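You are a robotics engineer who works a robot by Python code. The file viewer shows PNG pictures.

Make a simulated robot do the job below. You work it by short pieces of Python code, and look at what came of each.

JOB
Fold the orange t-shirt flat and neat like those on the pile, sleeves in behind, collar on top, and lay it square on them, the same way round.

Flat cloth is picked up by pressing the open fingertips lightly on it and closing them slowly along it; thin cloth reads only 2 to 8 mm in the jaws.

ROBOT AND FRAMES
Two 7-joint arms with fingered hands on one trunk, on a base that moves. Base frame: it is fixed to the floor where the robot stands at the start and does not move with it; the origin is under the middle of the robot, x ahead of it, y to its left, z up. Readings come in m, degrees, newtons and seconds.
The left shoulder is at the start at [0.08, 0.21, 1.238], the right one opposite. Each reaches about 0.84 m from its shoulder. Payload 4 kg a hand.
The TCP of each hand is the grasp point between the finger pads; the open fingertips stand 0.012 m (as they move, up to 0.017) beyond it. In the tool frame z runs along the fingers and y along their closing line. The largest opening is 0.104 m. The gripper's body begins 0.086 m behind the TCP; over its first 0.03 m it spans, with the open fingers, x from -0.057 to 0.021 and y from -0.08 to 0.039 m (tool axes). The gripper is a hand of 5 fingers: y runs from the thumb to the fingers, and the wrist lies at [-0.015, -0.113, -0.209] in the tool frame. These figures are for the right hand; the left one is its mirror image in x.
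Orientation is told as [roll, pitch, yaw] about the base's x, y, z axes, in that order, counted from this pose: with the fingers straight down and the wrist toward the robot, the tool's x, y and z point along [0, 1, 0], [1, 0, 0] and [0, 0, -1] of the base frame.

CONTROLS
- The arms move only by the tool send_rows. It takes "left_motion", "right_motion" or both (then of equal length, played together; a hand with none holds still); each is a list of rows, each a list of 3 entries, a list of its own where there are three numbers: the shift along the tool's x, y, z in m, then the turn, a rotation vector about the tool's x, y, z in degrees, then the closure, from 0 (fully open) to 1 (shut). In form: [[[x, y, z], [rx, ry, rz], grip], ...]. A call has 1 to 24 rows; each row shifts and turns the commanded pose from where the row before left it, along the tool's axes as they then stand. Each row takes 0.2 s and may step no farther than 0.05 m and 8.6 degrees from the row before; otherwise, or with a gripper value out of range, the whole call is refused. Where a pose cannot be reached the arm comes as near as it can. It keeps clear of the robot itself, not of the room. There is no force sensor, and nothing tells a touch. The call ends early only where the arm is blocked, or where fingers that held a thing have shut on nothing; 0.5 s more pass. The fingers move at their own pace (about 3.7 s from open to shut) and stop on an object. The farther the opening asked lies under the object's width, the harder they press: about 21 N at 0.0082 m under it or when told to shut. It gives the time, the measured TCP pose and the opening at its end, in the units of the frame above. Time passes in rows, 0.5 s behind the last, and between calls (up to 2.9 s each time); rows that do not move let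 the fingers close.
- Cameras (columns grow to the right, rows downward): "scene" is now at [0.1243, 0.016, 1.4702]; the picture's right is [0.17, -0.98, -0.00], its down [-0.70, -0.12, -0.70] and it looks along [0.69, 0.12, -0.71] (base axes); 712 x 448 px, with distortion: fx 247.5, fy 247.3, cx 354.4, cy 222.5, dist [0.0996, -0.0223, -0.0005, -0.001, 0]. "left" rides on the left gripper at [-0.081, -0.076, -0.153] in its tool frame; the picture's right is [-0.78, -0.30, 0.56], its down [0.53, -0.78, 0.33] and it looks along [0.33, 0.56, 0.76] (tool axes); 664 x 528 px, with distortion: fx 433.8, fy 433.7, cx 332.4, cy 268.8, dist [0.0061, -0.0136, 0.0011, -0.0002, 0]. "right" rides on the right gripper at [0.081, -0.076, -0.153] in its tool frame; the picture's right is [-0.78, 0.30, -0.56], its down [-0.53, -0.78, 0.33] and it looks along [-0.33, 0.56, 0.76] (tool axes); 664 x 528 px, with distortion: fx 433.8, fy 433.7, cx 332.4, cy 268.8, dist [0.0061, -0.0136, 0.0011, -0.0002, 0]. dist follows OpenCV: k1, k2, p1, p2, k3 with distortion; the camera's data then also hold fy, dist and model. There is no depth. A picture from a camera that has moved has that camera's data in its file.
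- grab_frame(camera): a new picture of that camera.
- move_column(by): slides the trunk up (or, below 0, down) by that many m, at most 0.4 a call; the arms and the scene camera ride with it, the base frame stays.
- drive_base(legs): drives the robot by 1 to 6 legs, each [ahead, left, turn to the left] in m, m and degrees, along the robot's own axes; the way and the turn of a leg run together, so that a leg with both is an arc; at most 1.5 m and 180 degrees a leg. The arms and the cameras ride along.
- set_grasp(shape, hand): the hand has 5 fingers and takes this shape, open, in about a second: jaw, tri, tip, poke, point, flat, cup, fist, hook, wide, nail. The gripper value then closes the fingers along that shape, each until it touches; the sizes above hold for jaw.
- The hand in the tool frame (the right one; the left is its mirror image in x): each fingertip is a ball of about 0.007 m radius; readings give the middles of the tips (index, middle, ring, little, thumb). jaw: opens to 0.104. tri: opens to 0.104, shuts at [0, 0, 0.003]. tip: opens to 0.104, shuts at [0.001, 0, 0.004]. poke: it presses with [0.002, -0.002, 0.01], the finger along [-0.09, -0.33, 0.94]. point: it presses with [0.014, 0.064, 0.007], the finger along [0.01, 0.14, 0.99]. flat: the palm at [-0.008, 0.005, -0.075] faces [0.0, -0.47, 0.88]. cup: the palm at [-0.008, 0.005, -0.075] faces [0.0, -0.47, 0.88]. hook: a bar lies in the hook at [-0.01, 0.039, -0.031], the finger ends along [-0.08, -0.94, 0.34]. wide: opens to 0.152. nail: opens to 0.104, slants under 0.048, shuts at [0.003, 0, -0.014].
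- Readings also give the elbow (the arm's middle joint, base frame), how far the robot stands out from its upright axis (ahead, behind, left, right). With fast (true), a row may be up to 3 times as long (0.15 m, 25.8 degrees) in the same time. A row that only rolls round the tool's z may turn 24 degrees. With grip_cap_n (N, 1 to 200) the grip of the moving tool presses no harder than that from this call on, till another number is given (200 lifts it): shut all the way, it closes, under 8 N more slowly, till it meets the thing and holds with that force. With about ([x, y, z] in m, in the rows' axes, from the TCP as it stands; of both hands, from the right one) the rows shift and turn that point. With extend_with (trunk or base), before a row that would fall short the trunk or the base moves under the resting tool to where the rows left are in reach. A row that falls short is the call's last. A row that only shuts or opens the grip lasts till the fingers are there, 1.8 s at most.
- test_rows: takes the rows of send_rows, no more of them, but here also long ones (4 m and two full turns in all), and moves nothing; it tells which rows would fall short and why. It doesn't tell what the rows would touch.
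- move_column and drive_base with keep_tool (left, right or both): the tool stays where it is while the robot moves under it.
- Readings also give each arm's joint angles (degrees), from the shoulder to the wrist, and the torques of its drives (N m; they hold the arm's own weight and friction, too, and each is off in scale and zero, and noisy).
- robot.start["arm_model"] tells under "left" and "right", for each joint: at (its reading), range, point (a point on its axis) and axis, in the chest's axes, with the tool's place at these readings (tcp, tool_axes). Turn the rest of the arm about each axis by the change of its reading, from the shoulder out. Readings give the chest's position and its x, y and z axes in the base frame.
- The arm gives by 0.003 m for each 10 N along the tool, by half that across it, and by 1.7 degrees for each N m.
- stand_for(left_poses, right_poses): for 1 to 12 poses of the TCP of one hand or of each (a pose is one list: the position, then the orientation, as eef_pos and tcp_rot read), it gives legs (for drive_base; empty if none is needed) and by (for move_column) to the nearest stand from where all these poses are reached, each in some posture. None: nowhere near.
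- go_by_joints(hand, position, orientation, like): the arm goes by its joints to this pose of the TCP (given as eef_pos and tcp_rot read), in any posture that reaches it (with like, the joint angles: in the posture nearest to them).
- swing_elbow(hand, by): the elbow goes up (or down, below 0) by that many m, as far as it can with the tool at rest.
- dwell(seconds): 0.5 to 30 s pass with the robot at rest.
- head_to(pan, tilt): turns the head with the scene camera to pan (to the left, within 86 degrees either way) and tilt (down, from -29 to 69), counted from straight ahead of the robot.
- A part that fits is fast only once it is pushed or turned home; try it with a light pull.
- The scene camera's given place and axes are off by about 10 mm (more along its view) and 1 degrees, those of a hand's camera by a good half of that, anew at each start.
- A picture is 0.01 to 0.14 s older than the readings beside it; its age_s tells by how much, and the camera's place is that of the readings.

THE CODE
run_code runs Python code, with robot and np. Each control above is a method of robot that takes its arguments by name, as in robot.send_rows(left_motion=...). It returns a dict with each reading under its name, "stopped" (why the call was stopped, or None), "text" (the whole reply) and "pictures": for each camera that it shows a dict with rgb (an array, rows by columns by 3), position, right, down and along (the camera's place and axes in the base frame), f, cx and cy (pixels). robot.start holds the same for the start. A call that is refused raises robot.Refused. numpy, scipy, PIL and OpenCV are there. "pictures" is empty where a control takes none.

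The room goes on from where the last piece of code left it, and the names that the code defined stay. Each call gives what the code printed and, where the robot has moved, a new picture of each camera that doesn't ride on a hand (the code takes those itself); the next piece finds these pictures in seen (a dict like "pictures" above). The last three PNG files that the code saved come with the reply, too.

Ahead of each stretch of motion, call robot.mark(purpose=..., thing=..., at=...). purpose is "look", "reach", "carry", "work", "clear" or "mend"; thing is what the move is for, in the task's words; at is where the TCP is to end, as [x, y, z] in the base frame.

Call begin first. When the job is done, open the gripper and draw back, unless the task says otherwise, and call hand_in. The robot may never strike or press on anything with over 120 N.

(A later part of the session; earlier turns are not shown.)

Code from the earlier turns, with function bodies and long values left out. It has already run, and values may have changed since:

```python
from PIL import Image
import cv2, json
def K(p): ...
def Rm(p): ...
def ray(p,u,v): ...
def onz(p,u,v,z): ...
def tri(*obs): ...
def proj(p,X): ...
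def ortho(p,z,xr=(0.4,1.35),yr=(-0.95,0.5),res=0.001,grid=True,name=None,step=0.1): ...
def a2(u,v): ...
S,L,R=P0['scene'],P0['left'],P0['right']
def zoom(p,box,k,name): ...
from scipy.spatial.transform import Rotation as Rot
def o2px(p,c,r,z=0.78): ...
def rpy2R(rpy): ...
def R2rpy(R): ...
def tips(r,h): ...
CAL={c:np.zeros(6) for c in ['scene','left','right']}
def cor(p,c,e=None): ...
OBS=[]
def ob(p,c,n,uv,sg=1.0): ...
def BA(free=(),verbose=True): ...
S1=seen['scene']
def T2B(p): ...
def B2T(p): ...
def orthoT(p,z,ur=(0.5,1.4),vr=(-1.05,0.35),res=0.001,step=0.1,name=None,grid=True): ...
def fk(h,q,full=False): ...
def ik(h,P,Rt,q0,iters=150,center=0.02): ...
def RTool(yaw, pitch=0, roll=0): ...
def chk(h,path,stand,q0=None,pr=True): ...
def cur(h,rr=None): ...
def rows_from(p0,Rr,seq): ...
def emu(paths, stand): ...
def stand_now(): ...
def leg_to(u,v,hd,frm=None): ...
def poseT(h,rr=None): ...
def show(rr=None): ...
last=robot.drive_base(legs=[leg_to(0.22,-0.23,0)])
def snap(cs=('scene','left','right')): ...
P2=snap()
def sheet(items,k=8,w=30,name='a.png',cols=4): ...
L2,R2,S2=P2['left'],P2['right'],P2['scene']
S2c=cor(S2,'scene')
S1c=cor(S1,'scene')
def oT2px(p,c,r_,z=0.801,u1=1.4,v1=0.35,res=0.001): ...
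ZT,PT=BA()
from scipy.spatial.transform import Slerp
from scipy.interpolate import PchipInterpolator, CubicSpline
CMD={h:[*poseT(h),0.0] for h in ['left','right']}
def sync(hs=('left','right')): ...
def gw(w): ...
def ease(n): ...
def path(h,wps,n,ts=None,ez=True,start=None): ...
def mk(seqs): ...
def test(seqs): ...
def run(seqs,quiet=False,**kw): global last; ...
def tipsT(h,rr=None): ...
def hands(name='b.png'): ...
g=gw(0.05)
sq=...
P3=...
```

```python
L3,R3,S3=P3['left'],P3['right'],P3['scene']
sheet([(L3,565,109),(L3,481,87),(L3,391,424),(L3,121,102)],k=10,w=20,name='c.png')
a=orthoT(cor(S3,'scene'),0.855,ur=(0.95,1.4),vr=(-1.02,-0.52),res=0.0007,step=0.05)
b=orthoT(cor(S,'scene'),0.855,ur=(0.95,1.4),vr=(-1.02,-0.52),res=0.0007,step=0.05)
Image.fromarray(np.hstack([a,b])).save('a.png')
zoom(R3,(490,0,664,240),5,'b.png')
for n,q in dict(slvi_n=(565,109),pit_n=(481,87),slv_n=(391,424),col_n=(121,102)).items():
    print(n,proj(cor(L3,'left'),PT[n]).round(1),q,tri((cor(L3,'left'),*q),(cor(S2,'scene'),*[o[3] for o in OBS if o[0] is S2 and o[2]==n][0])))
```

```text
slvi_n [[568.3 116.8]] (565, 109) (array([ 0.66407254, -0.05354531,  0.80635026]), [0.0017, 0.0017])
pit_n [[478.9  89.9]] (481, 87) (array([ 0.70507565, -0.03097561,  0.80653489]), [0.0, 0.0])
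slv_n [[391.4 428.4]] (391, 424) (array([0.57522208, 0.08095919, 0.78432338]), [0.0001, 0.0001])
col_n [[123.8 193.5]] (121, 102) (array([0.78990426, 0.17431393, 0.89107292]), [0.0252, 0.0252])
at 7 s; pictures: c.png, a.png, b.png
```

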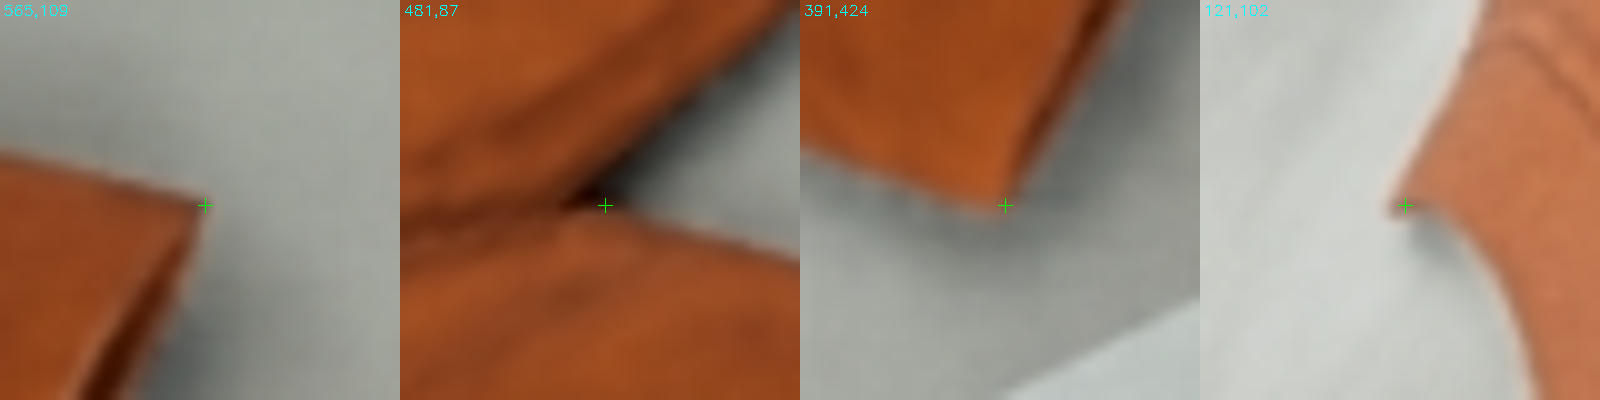

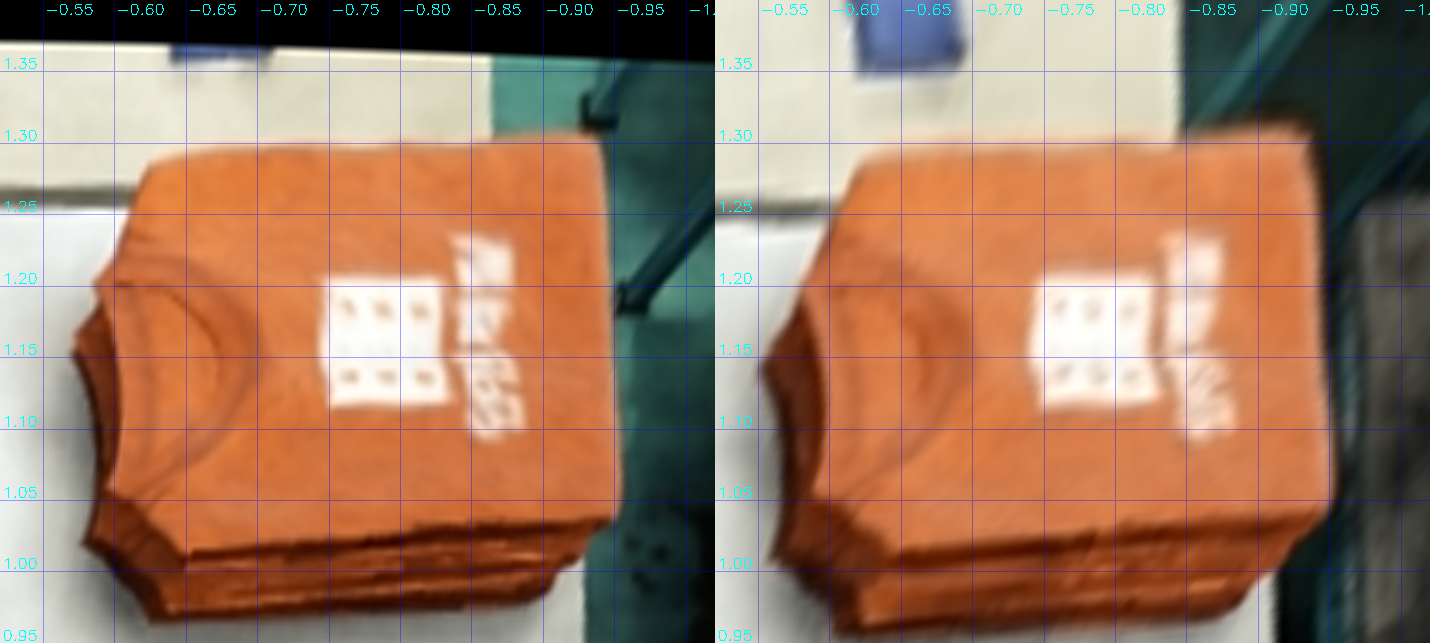

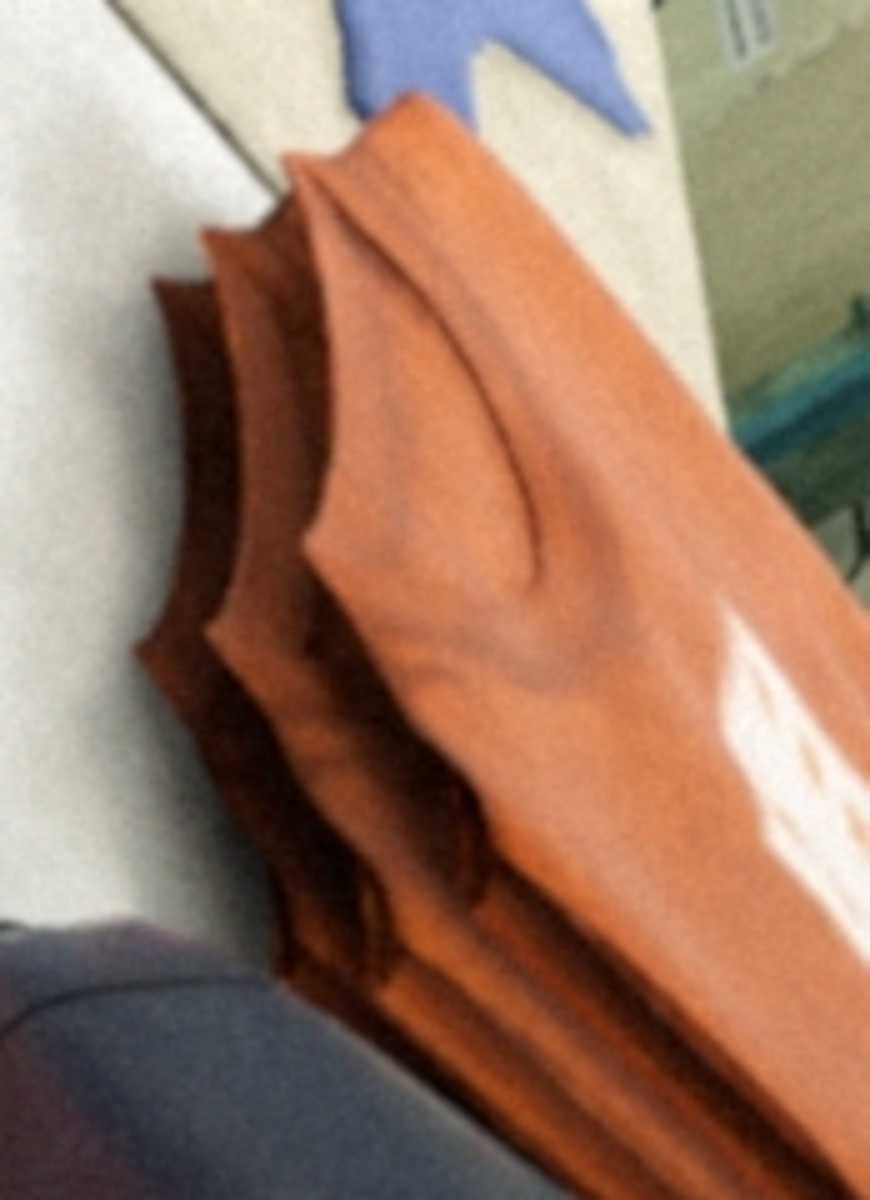

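```python
ob(L3,'left','slvi_n',(565.3,108.6),1);ob(L3,'left','pit_n',(479,87),2);ob(L3,'left','slv_n',(391,425),1.5);ob(L3,'left','col_f',(119.3,103),1)
ZT,PT=BA(verbose=False);print(ZT,{c:((CAL[c][:3]*1000).round(1),np.degrees(CAL[c][3:]).round(2)) for c in CAL})
for n in ['slv_n','slvi_n','pit_n','hem_n','col_n','col_f','hem_f']: print(n,B2T(PT[n]).round(4))
sync()
g=gw(0.05)
test({'left':[(np.array(p),Rr,g) for p,Rr in [([0.61,0.025,0.812],RTool(0)),([0.54,0.025,0.825],RTool(0)),([0.47,0.025,0.83],RTool(0,0)),([0.52,0.025,0.95],RTool(0,0)),([0.68,0.025,1.0],RTool(0,5)),([0.9,0.025,0.84],RTool(0,20))]]})
```

```text
0.8025691739340827 {'scene': (array([ 8. , -9.1,  2.6]), array([-0.66,  0.47, -0.9 ])), 'left': (array([5.3, 5.2, 8.1]), array([-0.16,  0.15,  0.05])), 'right': (array([-1.3,  0.6,  2.9]), array([ 0.19, -0.38, -0.36]))}
slv_n [0.5745 0.0274 0.8021]
slvi_n [ 0.6609 -0.1069  0.8028]
pit_n [ 0.7052 -0.087   0.8023]
hem_n [ 0.7081 -0.5018  0.8027]
col_n [0.8781 0.202  0.802 ]
col_f [1.03   0.2018 0.8026]
hem_f [ 1.2044 -0.5008  0.8027]
left_motion 6 max step 0.272 15.0
left hand would fall short: row 3, 4 (row 3: joint 1, 3 at its end (1 is at the shoulder); short by 0.043 m and 0.0 degrees; another posture of the arm reaches the last pose; with extend_with the robot looks for a place from which the rows are in reach)
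at 7 s; pictures: scene
```

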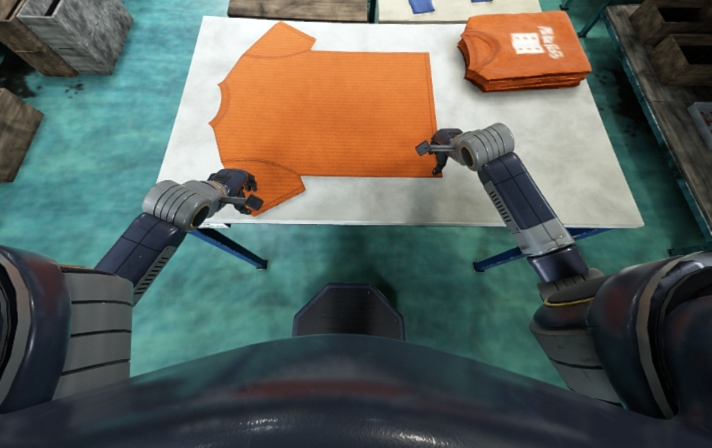

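```python
for ue,pt,ve in [(0.47,15,0.025),(0.47,22,0.025),(0.47,30,0.025),(0.49,15,0.025),(0.49,22,0.025),(0.47,22,-0.02)]:
    print(ue,pt,ve)
    test({'left':[(np.array(p),Rr,g) for p,Rr in [([0.61,0.025,0.812],RTool(0)),([0.54,ve,0.825],RTool(0,pt/2)),([ue,ve,0.83],RTool(0,pt)),([ue+0.07,ve,0.96],RTool(0,pt)),([0.68,ve,1.0],RTool(0,pt)),([ue+0.43,ve,0.84],RTool(0,20))]]})
test({'right':[(np.array(p),Rr,g) for p,Rr in [([0.736,-0.47,0.812],RTool(0)),([0.596,-0.47,0.825],RTool(0,0)),([0.68,-0.47,0.9],RTool(0,15)),([0.77,-0.47,0.83],RTool(0,30))]]})
```

```text
0.47 15 0.025
left_motion 6 max step 0.272 7.5
every row is in reach

0.47 22 0.025
left_motion 6 max step 0.272 11.0
every row is in reach

0.47 30 0.025
left_motion 6 max step 0.272 15.0
every row is in reach

0.49 15 0.025
left_motion 6 max step 0.2884 7.5
left hand would fall short: row 6 (row 6: joint 4 at its end (1 is at the shoulder); short by 0.011 m and 0.0 degrees; the last pose is in reach with the trunk moved by -0.05 m; with extend_with the robot looks for a place from which the rows are in reach)

0.49 22 0.025
left_motion 6 max step 0.2884 11.0
left hand would fall short: row 6 (row 6: joint 4 at its end (1 is at the shoulder); short by 0.012 m and 0.0 degrees; the last pose is in reach with the trunk moved by -0.05 m; with extend_with the robot looks for a place from which the rows are in reach)

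0.47 22 -0.02
left_motion 6 max step 0.272 11.0
every row is in reach

right_motion 4 max step 0.1406 15.0
every row is in reach
at 7 s; pictures: scene
```

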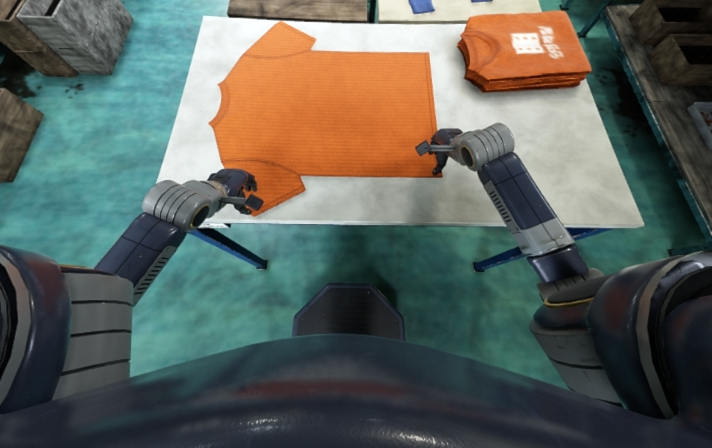

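```python
prev=last
sq={'left':path('left',[([0.610,0.025,0.811],RTool(0),g)],5),
    'right':path('right',[([0.736,-0.47,0.811],RTool(0),g)],5)}
run(sq);P4=hands()
def jacF(h,rr,r0):
    # force estimate (table frame) from the change of the joint torques
    p,Rr,pts,axs=fk(h,rr[h+'_joint angles'],True);J=np.cross(axs,p-pts)
    d=np.array(rr[h+'_joint torques'])-np.array(r0[h+'_joint torques'])
    return np.linalg.lstsq(J,d,rcond=None)[0].round(1)
for h in sq: print(last[h+'_fingertips']);print(tipsT(h).round(4));print(jacF(h,last,prev))
```

```text
t 8.2 stopped None stand [ 0.222 -0.233 -0.     1.238]
left [0.611  0.0248 0.8138] [-0.2 -0.4 -0.1] w 0.0501 q [100.6, 47.9, -124.7, 113.0, 15.5, -51.2, 38.8] tau [-0.36, 5.48, 2.91, 3.75, -0.29, 0.13, 0.06] elb [0.24 0.2  1.04]
right [ 0.7362 -0.4698  0.8128] [ 0.  -0.4  0. ] w 0.0499 q [66.8, 34.9, -87.8, 91.7, 19.1, -58.4, 26.6] tau [0.06, 7.38, 2.34, 3.33, -0.32, 0.18, 0.08] elb [ 0.35 -0.61  0.99]
left meas-cmd mm [ 1.  -0.2  2.8] deg [-0.2 -0.4 -0.1] w 0.0501
right meas-cmd mm [0.2 0.2 1.8] deg [ 0.  -0.4  0. ] w 0.0499
[[-0.0055, 0.0323, 0.0036], [0.0107, 0.0313, 0.0036], [0.0262, 0.0331, 0.0002], [0.0431, 0.0354, -0.0123], [-0.0009, -0.0333, 0.0033]]
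[[0.6433 0.0192 0.8104]
 [0.6423 0.0354 0.8104]
 [0.6441 0.0509 0.8137]
 [0.6463 0.0679 0.8262]
 [0.5777 0.0239 0.8103]]
[ 3.   0.9 -6.4]
[[0.0058, 0.0311, 0.0045], [-0.0117, 0.0315, 0.0038], [-0.0277, 0.0322, 0.0005], [-0.042, 0.0347, -0.0121], [0.0, -0.0329, 0.0033]]
[[ 0.7673 -0.464   0.8085]
 [ 0.7677 -0.4815  0.8092]
 [ 0.7684 -0.4975  0.8125]
 [ 0.7708 -0.5118  0.8251]
 [ 0.7033 -0.4698  0.8093]]
[ 0.2  0.8 -5.2]
at 8 s; pictures: scene, b.png
```

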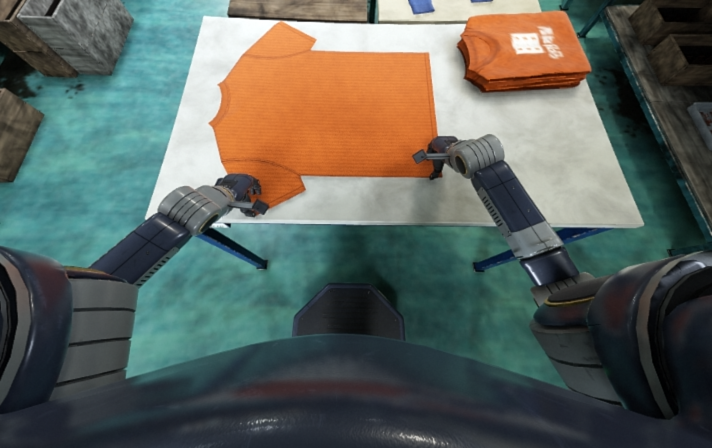

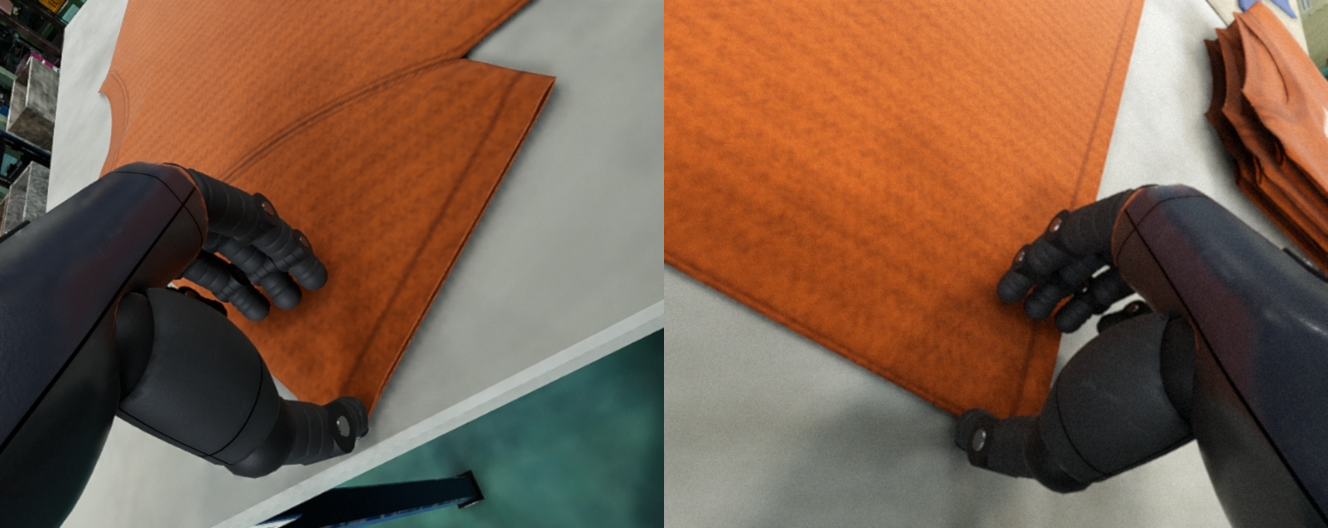

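```python
robot.mark(purpose="work",thing="orange t-shirt, pinch near sleeve and hem corner",at=list(T2B([0.61,0.025,0.813])))
def closing(h,n=12,hold=3,dp=(0,0,0),g1=1.0):
    P,Rr,g0=CMD[h];return [(P+np.array(dp)*min(1,(i+1)/n),Rr,g0+(g1-g0)*min(1,(i+1)/n)) for i in range(n+hold)]
run({h:closing(h) for h in ['left','right']});P5=hands()
for h in ['left','right']: print(last[h+'_fingertips']);print(jacF(h,last,prev))
```

```text
t 12.0 stopped None stand [ 0.222 -0.233 -0.     1.237]
left [0.611  0.025  0.8139] [-0.2 -0.5 -0.1] w 0.0058 q [100.7, 47.9, -124.6, 113.0, 15.5, -51.2, 38.8] tau [-0.11, 5.4, 1.96, 3.77, -0.17, -0.05, 0.04] elb [0.24 0.2  1.04]
right [ 0.7368 -0.4704  0.8129] [-0.  -0.4 -0.1] w 0.0099 q [66.6, 35.1, -87.6, 91.6, 19.3, -58.4, 26.5] tau [-0.56, 7.48, 1.64, 2.95, -0.17, -0.02, 0.06] elb [ 0.35 -0.61  0.99]
left meas-cmd mm [ 1.  -0.   2.9] deg [-0.2 -0.5 -0.1] w 0.0058
right meas-cmd mm [ 0.8 -0.4  1.9] deg [-0.  -0.4 -0.1] w 0.0099
[[-0.0066, 0.0118, 0.004], [0.0108, 0.0083, 0.0033], [0.027, 0.0053, -0.0006], [0.0424, 0.0065, -0.0129], [-0.0023, -0.0019, -0.0009]]
[ 0.6  0.5 -6.6]
[[0.0077, 0.0123, 0.0035], [-0.0097, 0.0121, 0.003], [-0.0267, 0.0067, -0.0006], [-0.042, 0.0089, -0.0121], [0.0021, -0.003, -0.0015]]
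[ 0.7  1.3 -6.7]
at 12 s; pictures: scene, b.png
```

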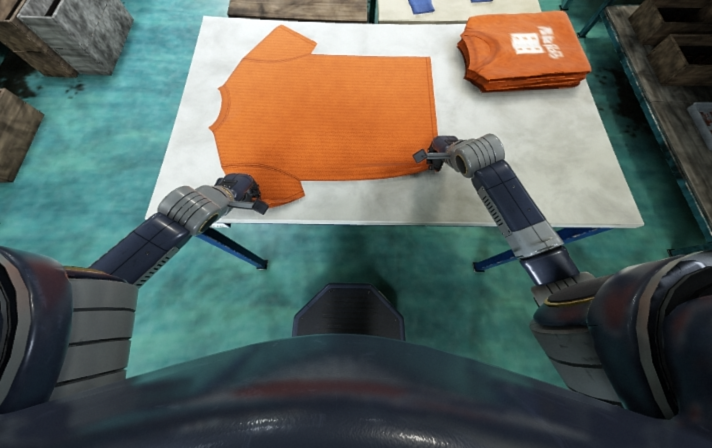

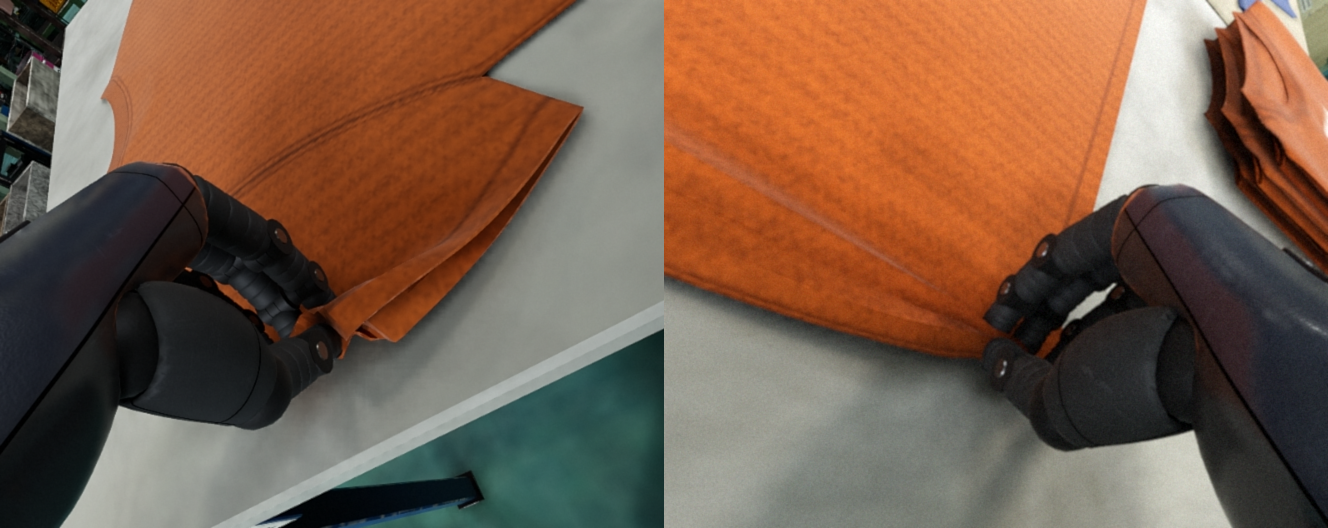

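```python
sq={'left':path('left',[([0.59,0.025,0.826],RTool(0,3),1),([0.48,0.025,0.832],RTool(0,15),1)],10),
    'right':path('right',[([0.716,-0.47,0.826],RTool(0,0),1),([0.602,-0.47,0.83],RTool(0,0),1)],10)}
if test(sq):
    robot.mark(purpose="work",thing="orange t-shirt, draw it nearer",at=list(T2B([0.48,0.025,0.832])))
    run(sq);P6=hands()
    orthoT(cor(P6['scene'],'scene'),0.804,ur=(0.4,1.35),vr=(-0.7,0.35),name='a.png',step=0.05)
```

```text
left_motion 10 max step 0.0188 2.08
right_motion 10 max step 0.0193 0.0
every row is in reach

t 14.6 stopped None stand [ 0.222 -0.233 -0.     1.237]
left [0.4807 0.0247 0.832 ] [-0.2 15.2  0. ] w 0.0055 q [97.5, 72.8, -138.8, 128.8, 22.9, -54.8, 58.7] tau [-0.32, 8.2, 3.38, 4.36, -0.51, 0.04, 0.03] elb [0.25 0.26 1.16]
right [ 0.6019 -0.4702  0.8297] [-0.  -0.1 -0.1] w 0.0024 q [100.6, 45.7, -125.7, 117.8, 12.3, -57.3, 40.8] tau [-0.62, 5.79, 3.12, 4.18, -0.52, 0.32, 0.0] elb [ 0.24 -0.66  1.04]
left meas-cmd mm [ 0.7 -0.3 -0. ] deg [-0.2  0.2  0.1] w 0.0055
right meas-cmd mm [-0.1 -0.2 -0.3] deg [-0.  -0.1 -0.1] w 0.0024
at 15 s; pictures: scene, b.png, a.png
```

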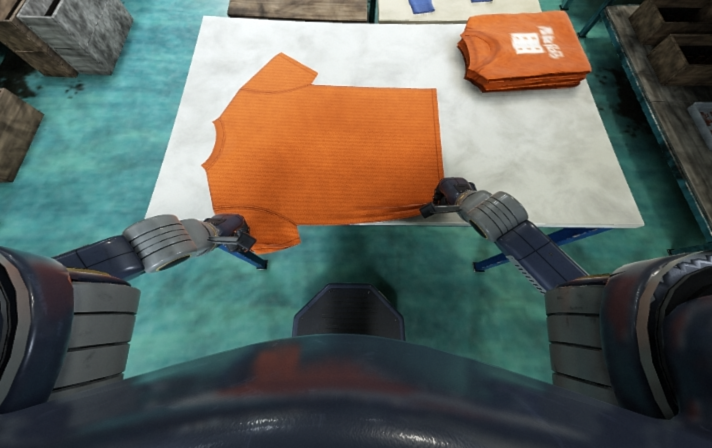

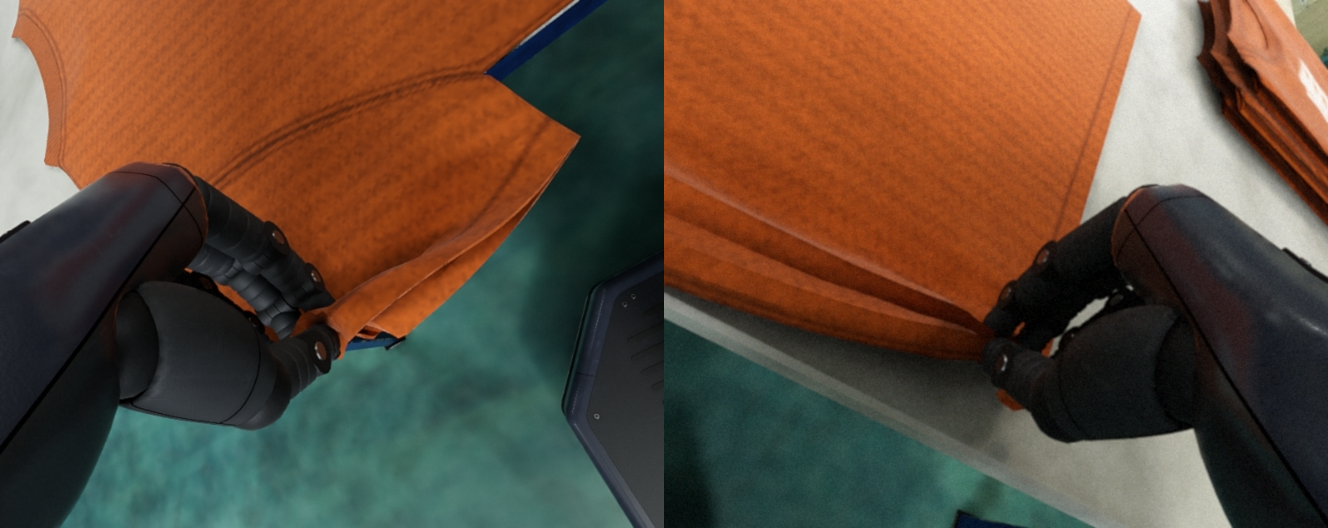

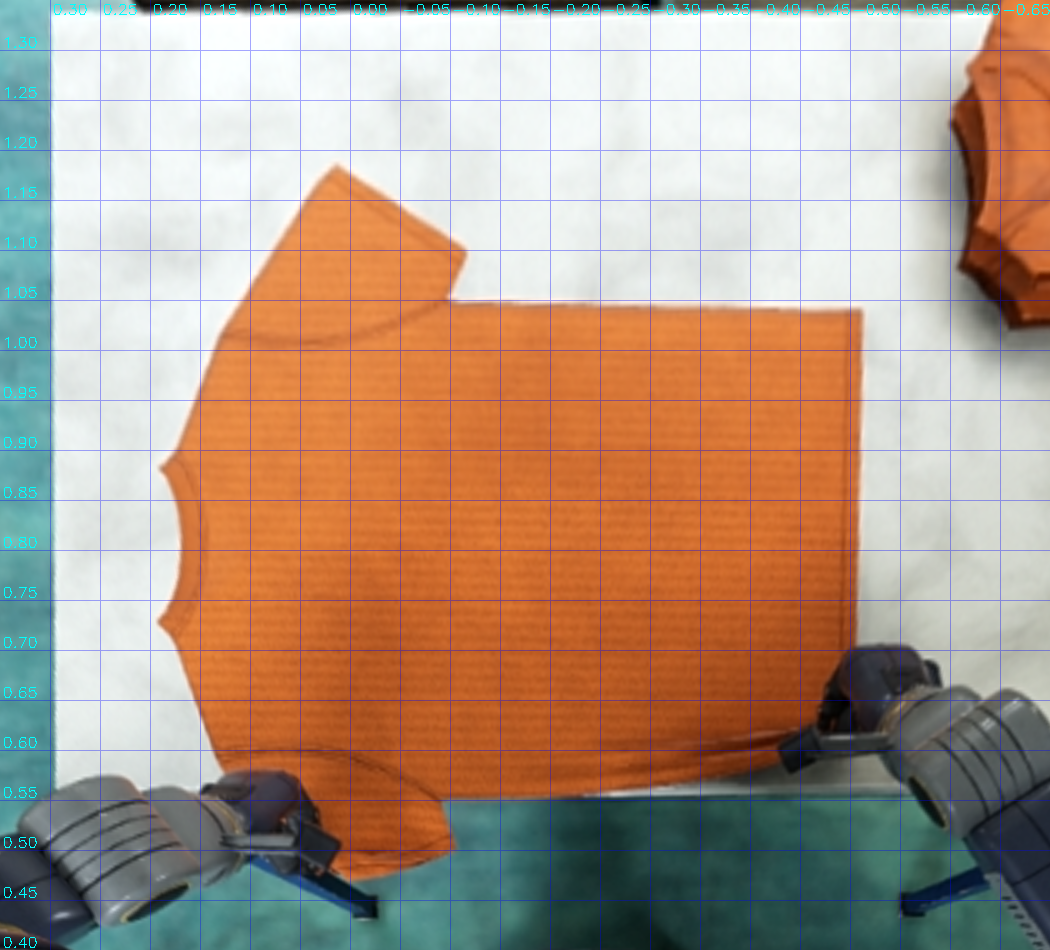

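```python
ts=[0.25,0.5,0.75,1]
sq={'left':path('left',[([0.54,0.024,0.92],RTool(0,18),1),([0.66,0.022,0.965],RTool(0,22),1),([0.775,0.02,0.92],RTool(0,28),1),([0.832,0.018,0.838],RTool(0,33),1)],18,ts),
    'right':path('right',[([0.615,-0.47,0.85],RTool(0,8),1),([0.65,-0.471,0.862],RTool(0,18),1),([0.683,-0.472,0.852],RTool(0,29),1),([0.70,-0.472,0.832],RTool(0,40),1)],18,ts)}
if test(sq):
    robot.mark(purpose="work",thing="orange t-shirt, fold the near side and sleeve in",at=list(T2B([0.832,0.018,0.838])))
    run(sq);P7=hands()
    orthoT(cor(P7['scene'],'scene'),0.806,ur=(0.5,1.25),vr=(-0.7,0.35),name='a.png',step=0.05)
```

```text
left_motion 18 max step 0.0431 1.9
right_motion 18 max step 0.0128 3.48
every row is in reach

t 19.1 stopped None stand [ 0.222 -0.233 -0.     1.238]
left [0.8327 0.0184 0.8381] [-0.  32.8  0.1] w 0.0054 q [20.3, 74.4, -94.6, 27.3, 86.1, -69.8, 8.5] tau [0.42, 17.17, 2.63, 1.12, -0.3, 0.13, 0.08] elb [0.56 0.1  1.16]
right [ 0.6997 -0.4726  0.8318] [ 0.2 40.   0.1] w 0.0021 q [41.4, 59.2, -81.6, 67.0, 59.8, -87.7, 24.5] tau [-0.39, 14.79, 4.15, 2.33, -0.18, -0.07, 0.0] elb [ 0.48 -0.63  1.08]
left meas-cmd mm [0.7 0.4 0.1] deg [ 0.  -0.2  0.1] w 0.0054
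right meas-cmd mm [-0.3 -0.6 -0.2] deg [ 0.2  0.  -0. ] w 0.0021
at 19 s; pictures: scene, b.png, a.png
```

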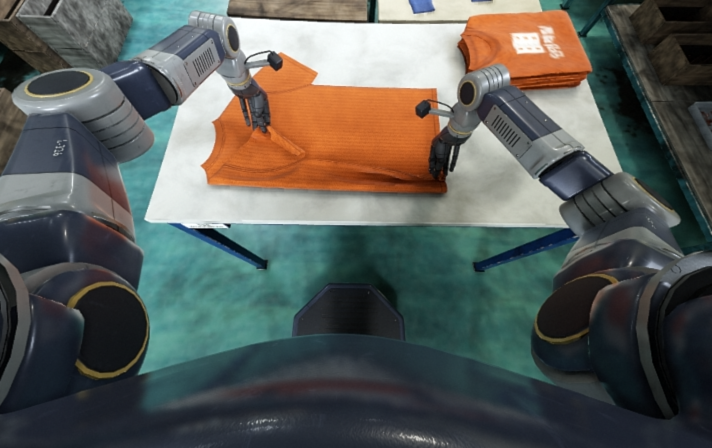

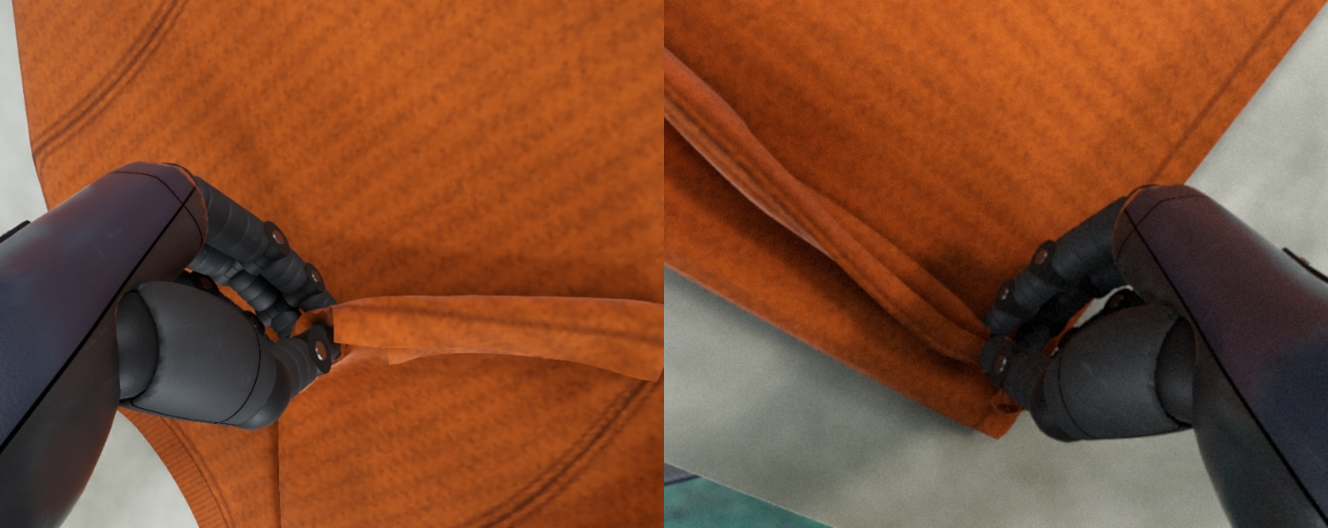

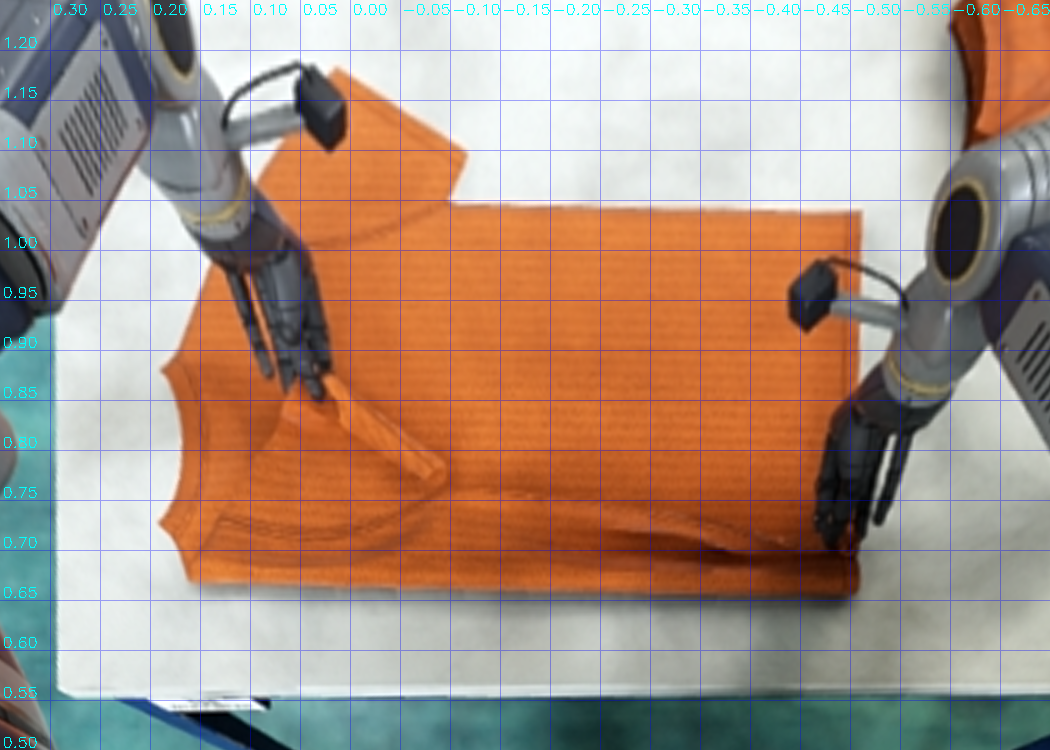

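```python
g1=gw(0.035);g2=gw(0.045)
ts=[0.35,0.65,1]
sq={'left':path('left',[([0.845,0.018,0.839],RTool(0,29),g1),([0.895,0.018,0.848],RTool(0,15),g2),([0.91,0.018,0.93],RTool(0,0),g2)],14,ts,ez=False),
    'right':path('right',[([0.715,-0.472,0.834],RTool(0,38),g1),([0.78,-0.472,0.842],RTool(0,24),g2),([0.85,-0.475,0.93],RTool(0,0),g2)],14,ts,ez=False)}
if test(sq):
    robot.mark(purpose="clear",thing="orange t-shirt, near side",at=list(T2B([0.91,0.018,0.93])))
    run(sq);P8=hands()
    orthoT(cor(P8['scene'],'scene'),0.808,ur=(0.5,1.25),vr=(-0.7,0.35),name='a.png',step=0.05)
```

```text
left_motion 14 max step 0.0238 3.33
right_motion 14 max step 0.0293 4.9
every row is in reach

t 22.7 stopped None stand [ 0.222 -0.233 -0.     1.238]
left [0.9099 0.0189 0.9304] [-0.  -0.1  0. ] w 0.0441 q [35.8, 82.6, -99.4, 57.8, 69.2, -44.8, 32.6] tau [-0.22, 15.66, 5.38, 0.08, -0.51, 0.66, 0.02] elb [0.53 0.17 1.2 ]
right [ 0.8497 -0.4752  0.9301] [-0.2  0.2  0.2] w 0.0441 q [44.0, 64.2, -76.8, 76.3, 43.3, -63.1, 31.1] tau [-0.78, 15.34, 5.04, 2.83, -0.42, 0.47, -0.05] elb [ 0.48 -0.64  1.1 ]
left meas-cmd mm [-0.1  0.9  0.4] deg [-0.  -0.1  0. ] w 0.0441
right meas-cmd mm [-0.3 -0.2  0.1] deg [-0.2  0.2  0.2] w 0.0441
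at 23 s; pictures: scene, b.png, a.png
```

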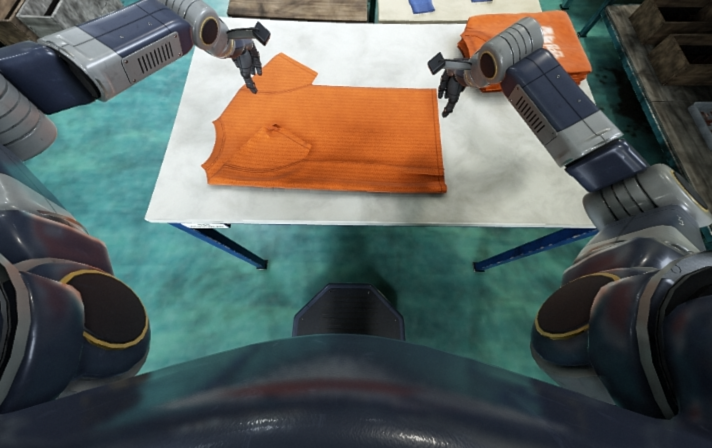

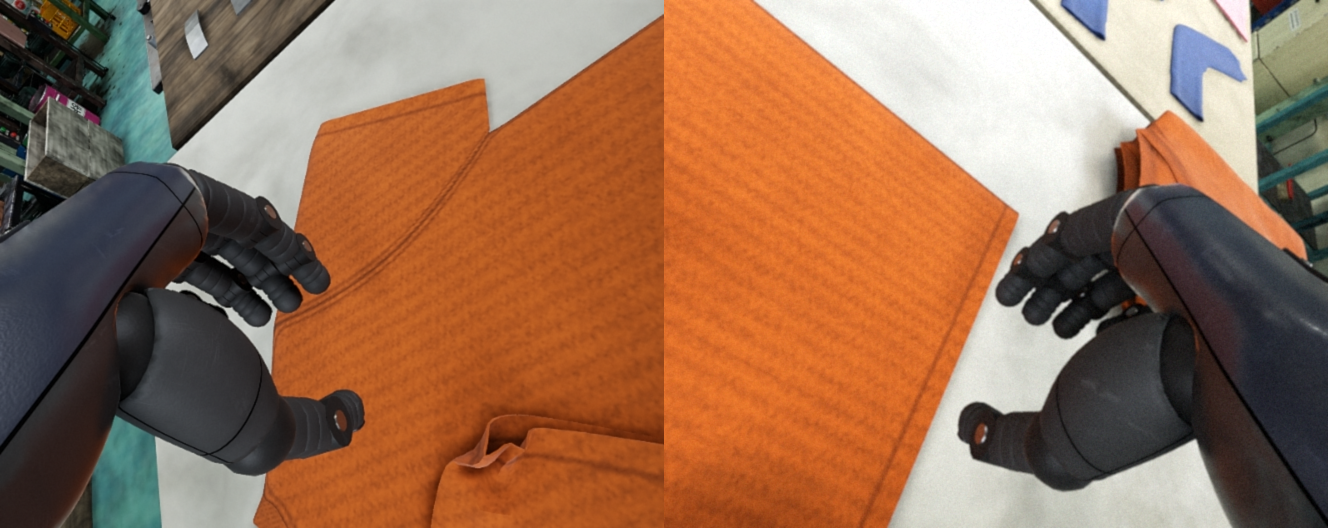

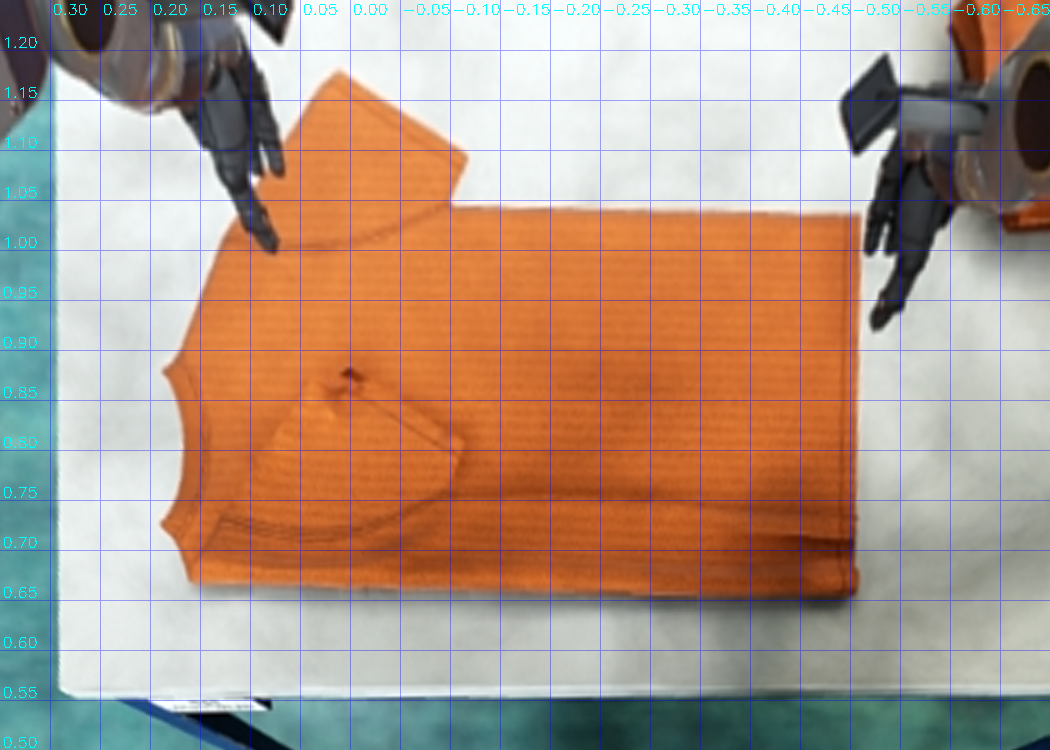

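```python
zoom(P8['scene'],(190,100,460,210),6,'a.png')
zoom(P8['left'],(400,370,664,528),5,'b.png')
orthoT(cor(P8['left'],'left'),0.812,ur=(0.78,1.25),vr=(-0.25,0.25),res=0.0005,name='c.png',step=0.05)
```

```text
at 23 s; pictures: a.png, b.png, c.png
```

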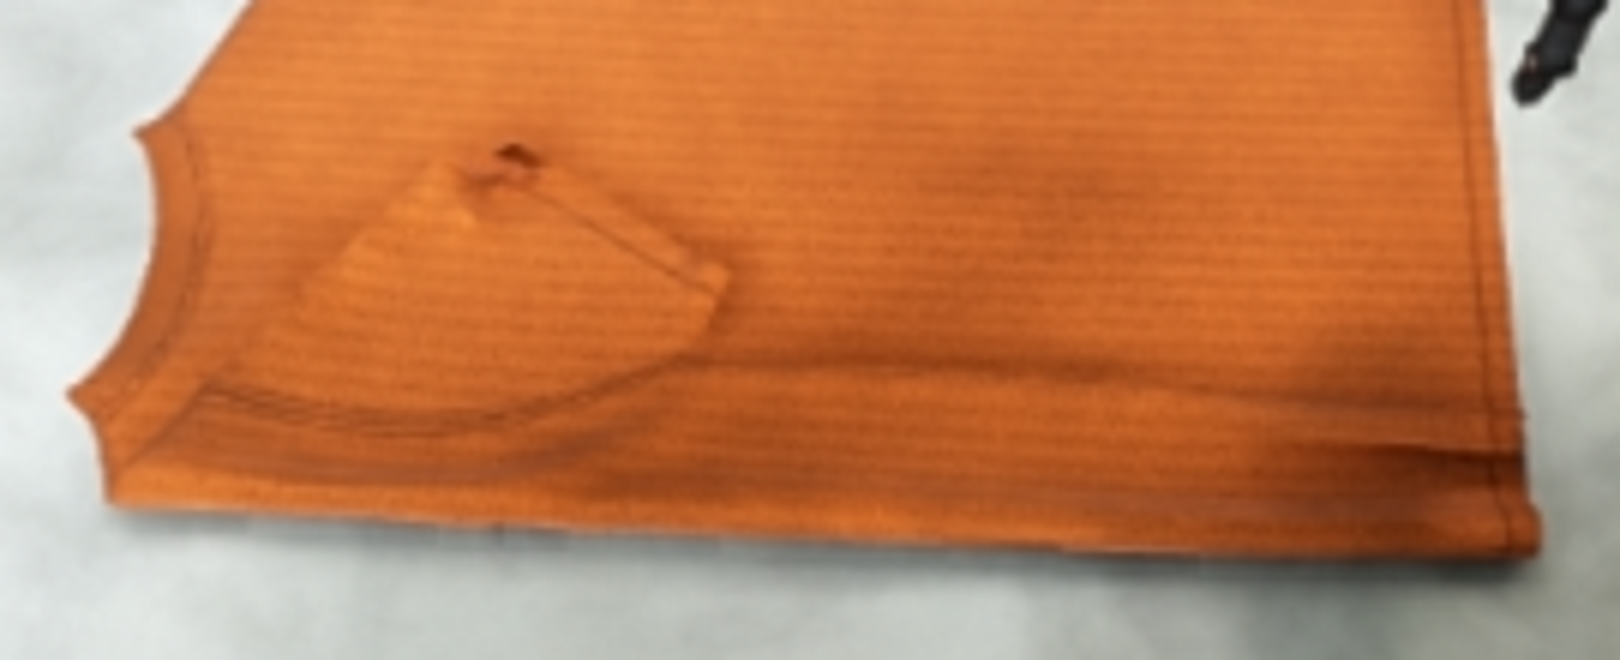

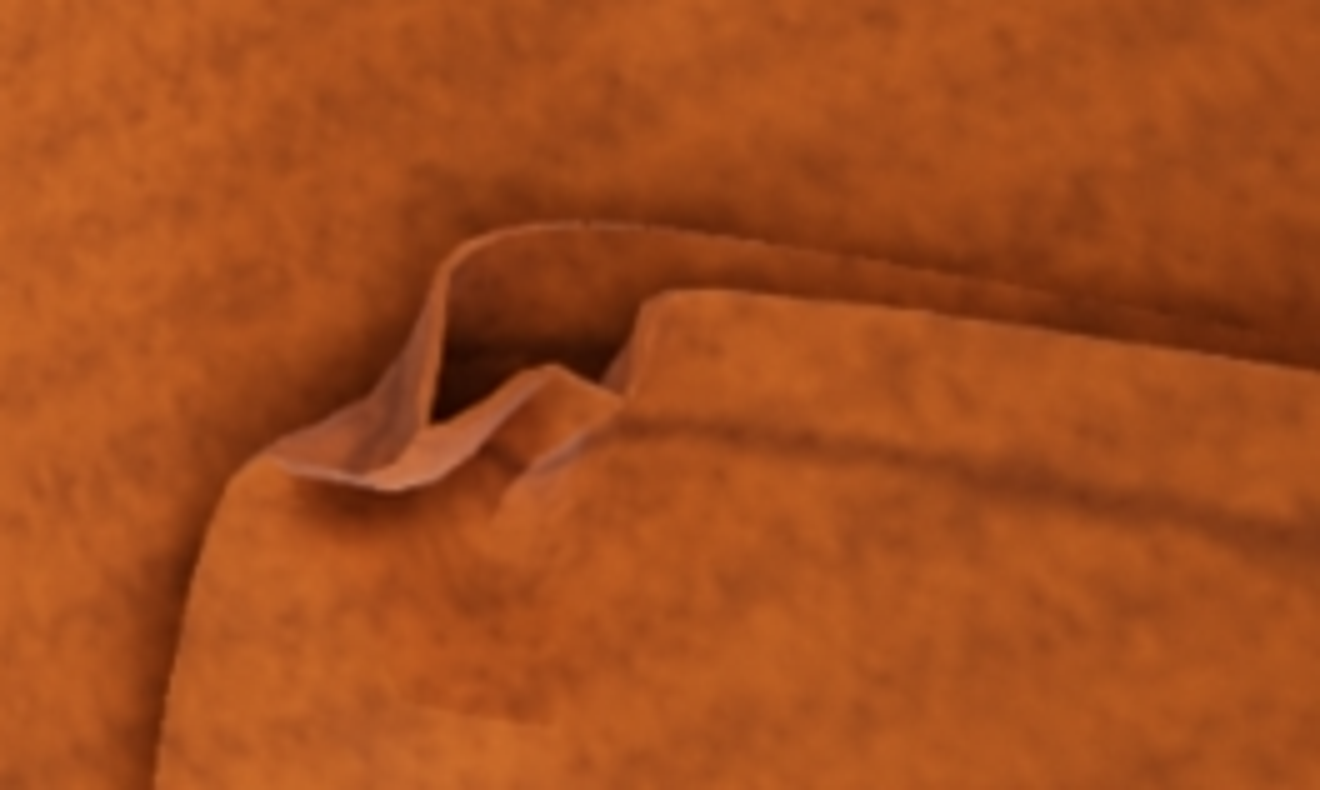

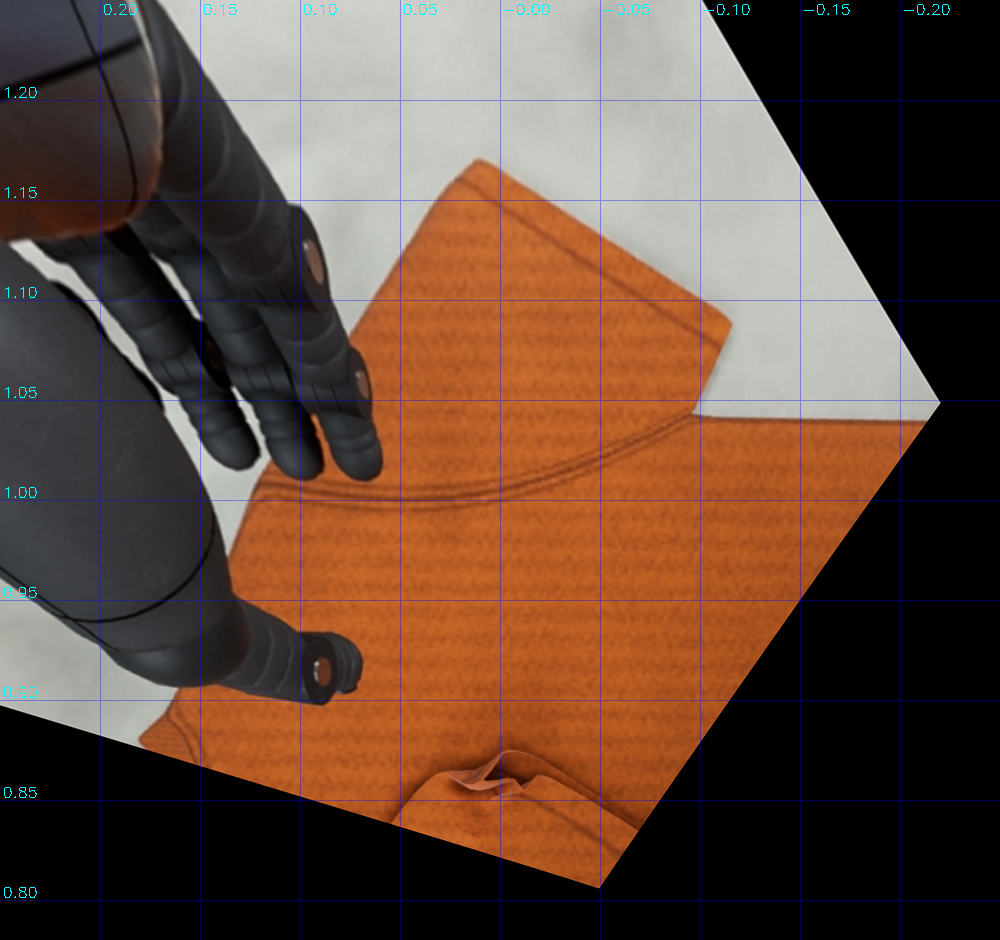

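```python
g2=gw(0.045);g3=gw(0.032)
ts=[0.30,0.45,0.80,1]
sq={'left':path('left',[([0.815,0.006,0.865],RTool(0,0),g2),([0.805,0.005,0.825],RTool(0,0),g2),([0.925,0.005,0.822],RTool(0,0),g2),([0.94,0.012,0.88],RTool(0,0),g3)],20,ts,ez=False),
    'right':path('right',[([0.715,-0.472,0.875],RTool(0,22),g2),([0.700,-0.472,0.830],RTool(0,25),g2),([0.722,-0.472,0.829],RTool(0,25),g2),([0.78,-0.478,0.88],RTool(0,5),g3)],20,[0.33,0.55,0.77,1],ez=False)}
if test(sq):
    robot.mark(purpose="work",thing="orange t-shirt, smooth the near sleeve and hem",at=list(T2B([0.925,0.005,0.822])))
    run(sq);P9=hands()
    orthoT(cor(P9['scene'],'scene'),0.808,ur=(0.5,1.25),vr=(-0.7,0.35),name='a.png',step=0.05)
    zoom(P9['scene'],(190,100,460,210),6,'c.png')
```

```text
left_motion 20 max step 0.0252 0.0
right_motion 20 max step 0.0306 4.35
every row is in reach

t 27.8 stopped None stand [ 0.222 -0.233 -0.     1.238]
left [0.9405 0.0126 0.8798] [0. 0. 0.] w 0.0342 q [26.9, 77.3, -100.4, 41.6, 73.8, -38.6, 25.0] tau [0.05, 17.06, 4.12, 0.36, -0.42, 0.67, 0.01] elb [0.55 0.13 1.17]
right [ 0.7793 -0.4779  0.8793] [0.  5.  0.2] w 0.0315 q [53.8, 56.3, -83.5, 86.7, 39.1, -65.8, 32.7] tau [-0.13, 11.9, 4.15, 2.84, -0.57, 0.41, 0.03] elb [ 0.43 -0.66  1.07]
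left meas-cmd mm [ 0.5  0.6 -0.2] deg [0. 0. 0.] w 0.0342
right meas-cmd mm [-0.7  0.1 -0.7] deg [-0.   0.   0.2] w 0.0315
at 28 s; pictures: scene, b.png, a.png, c.png
```

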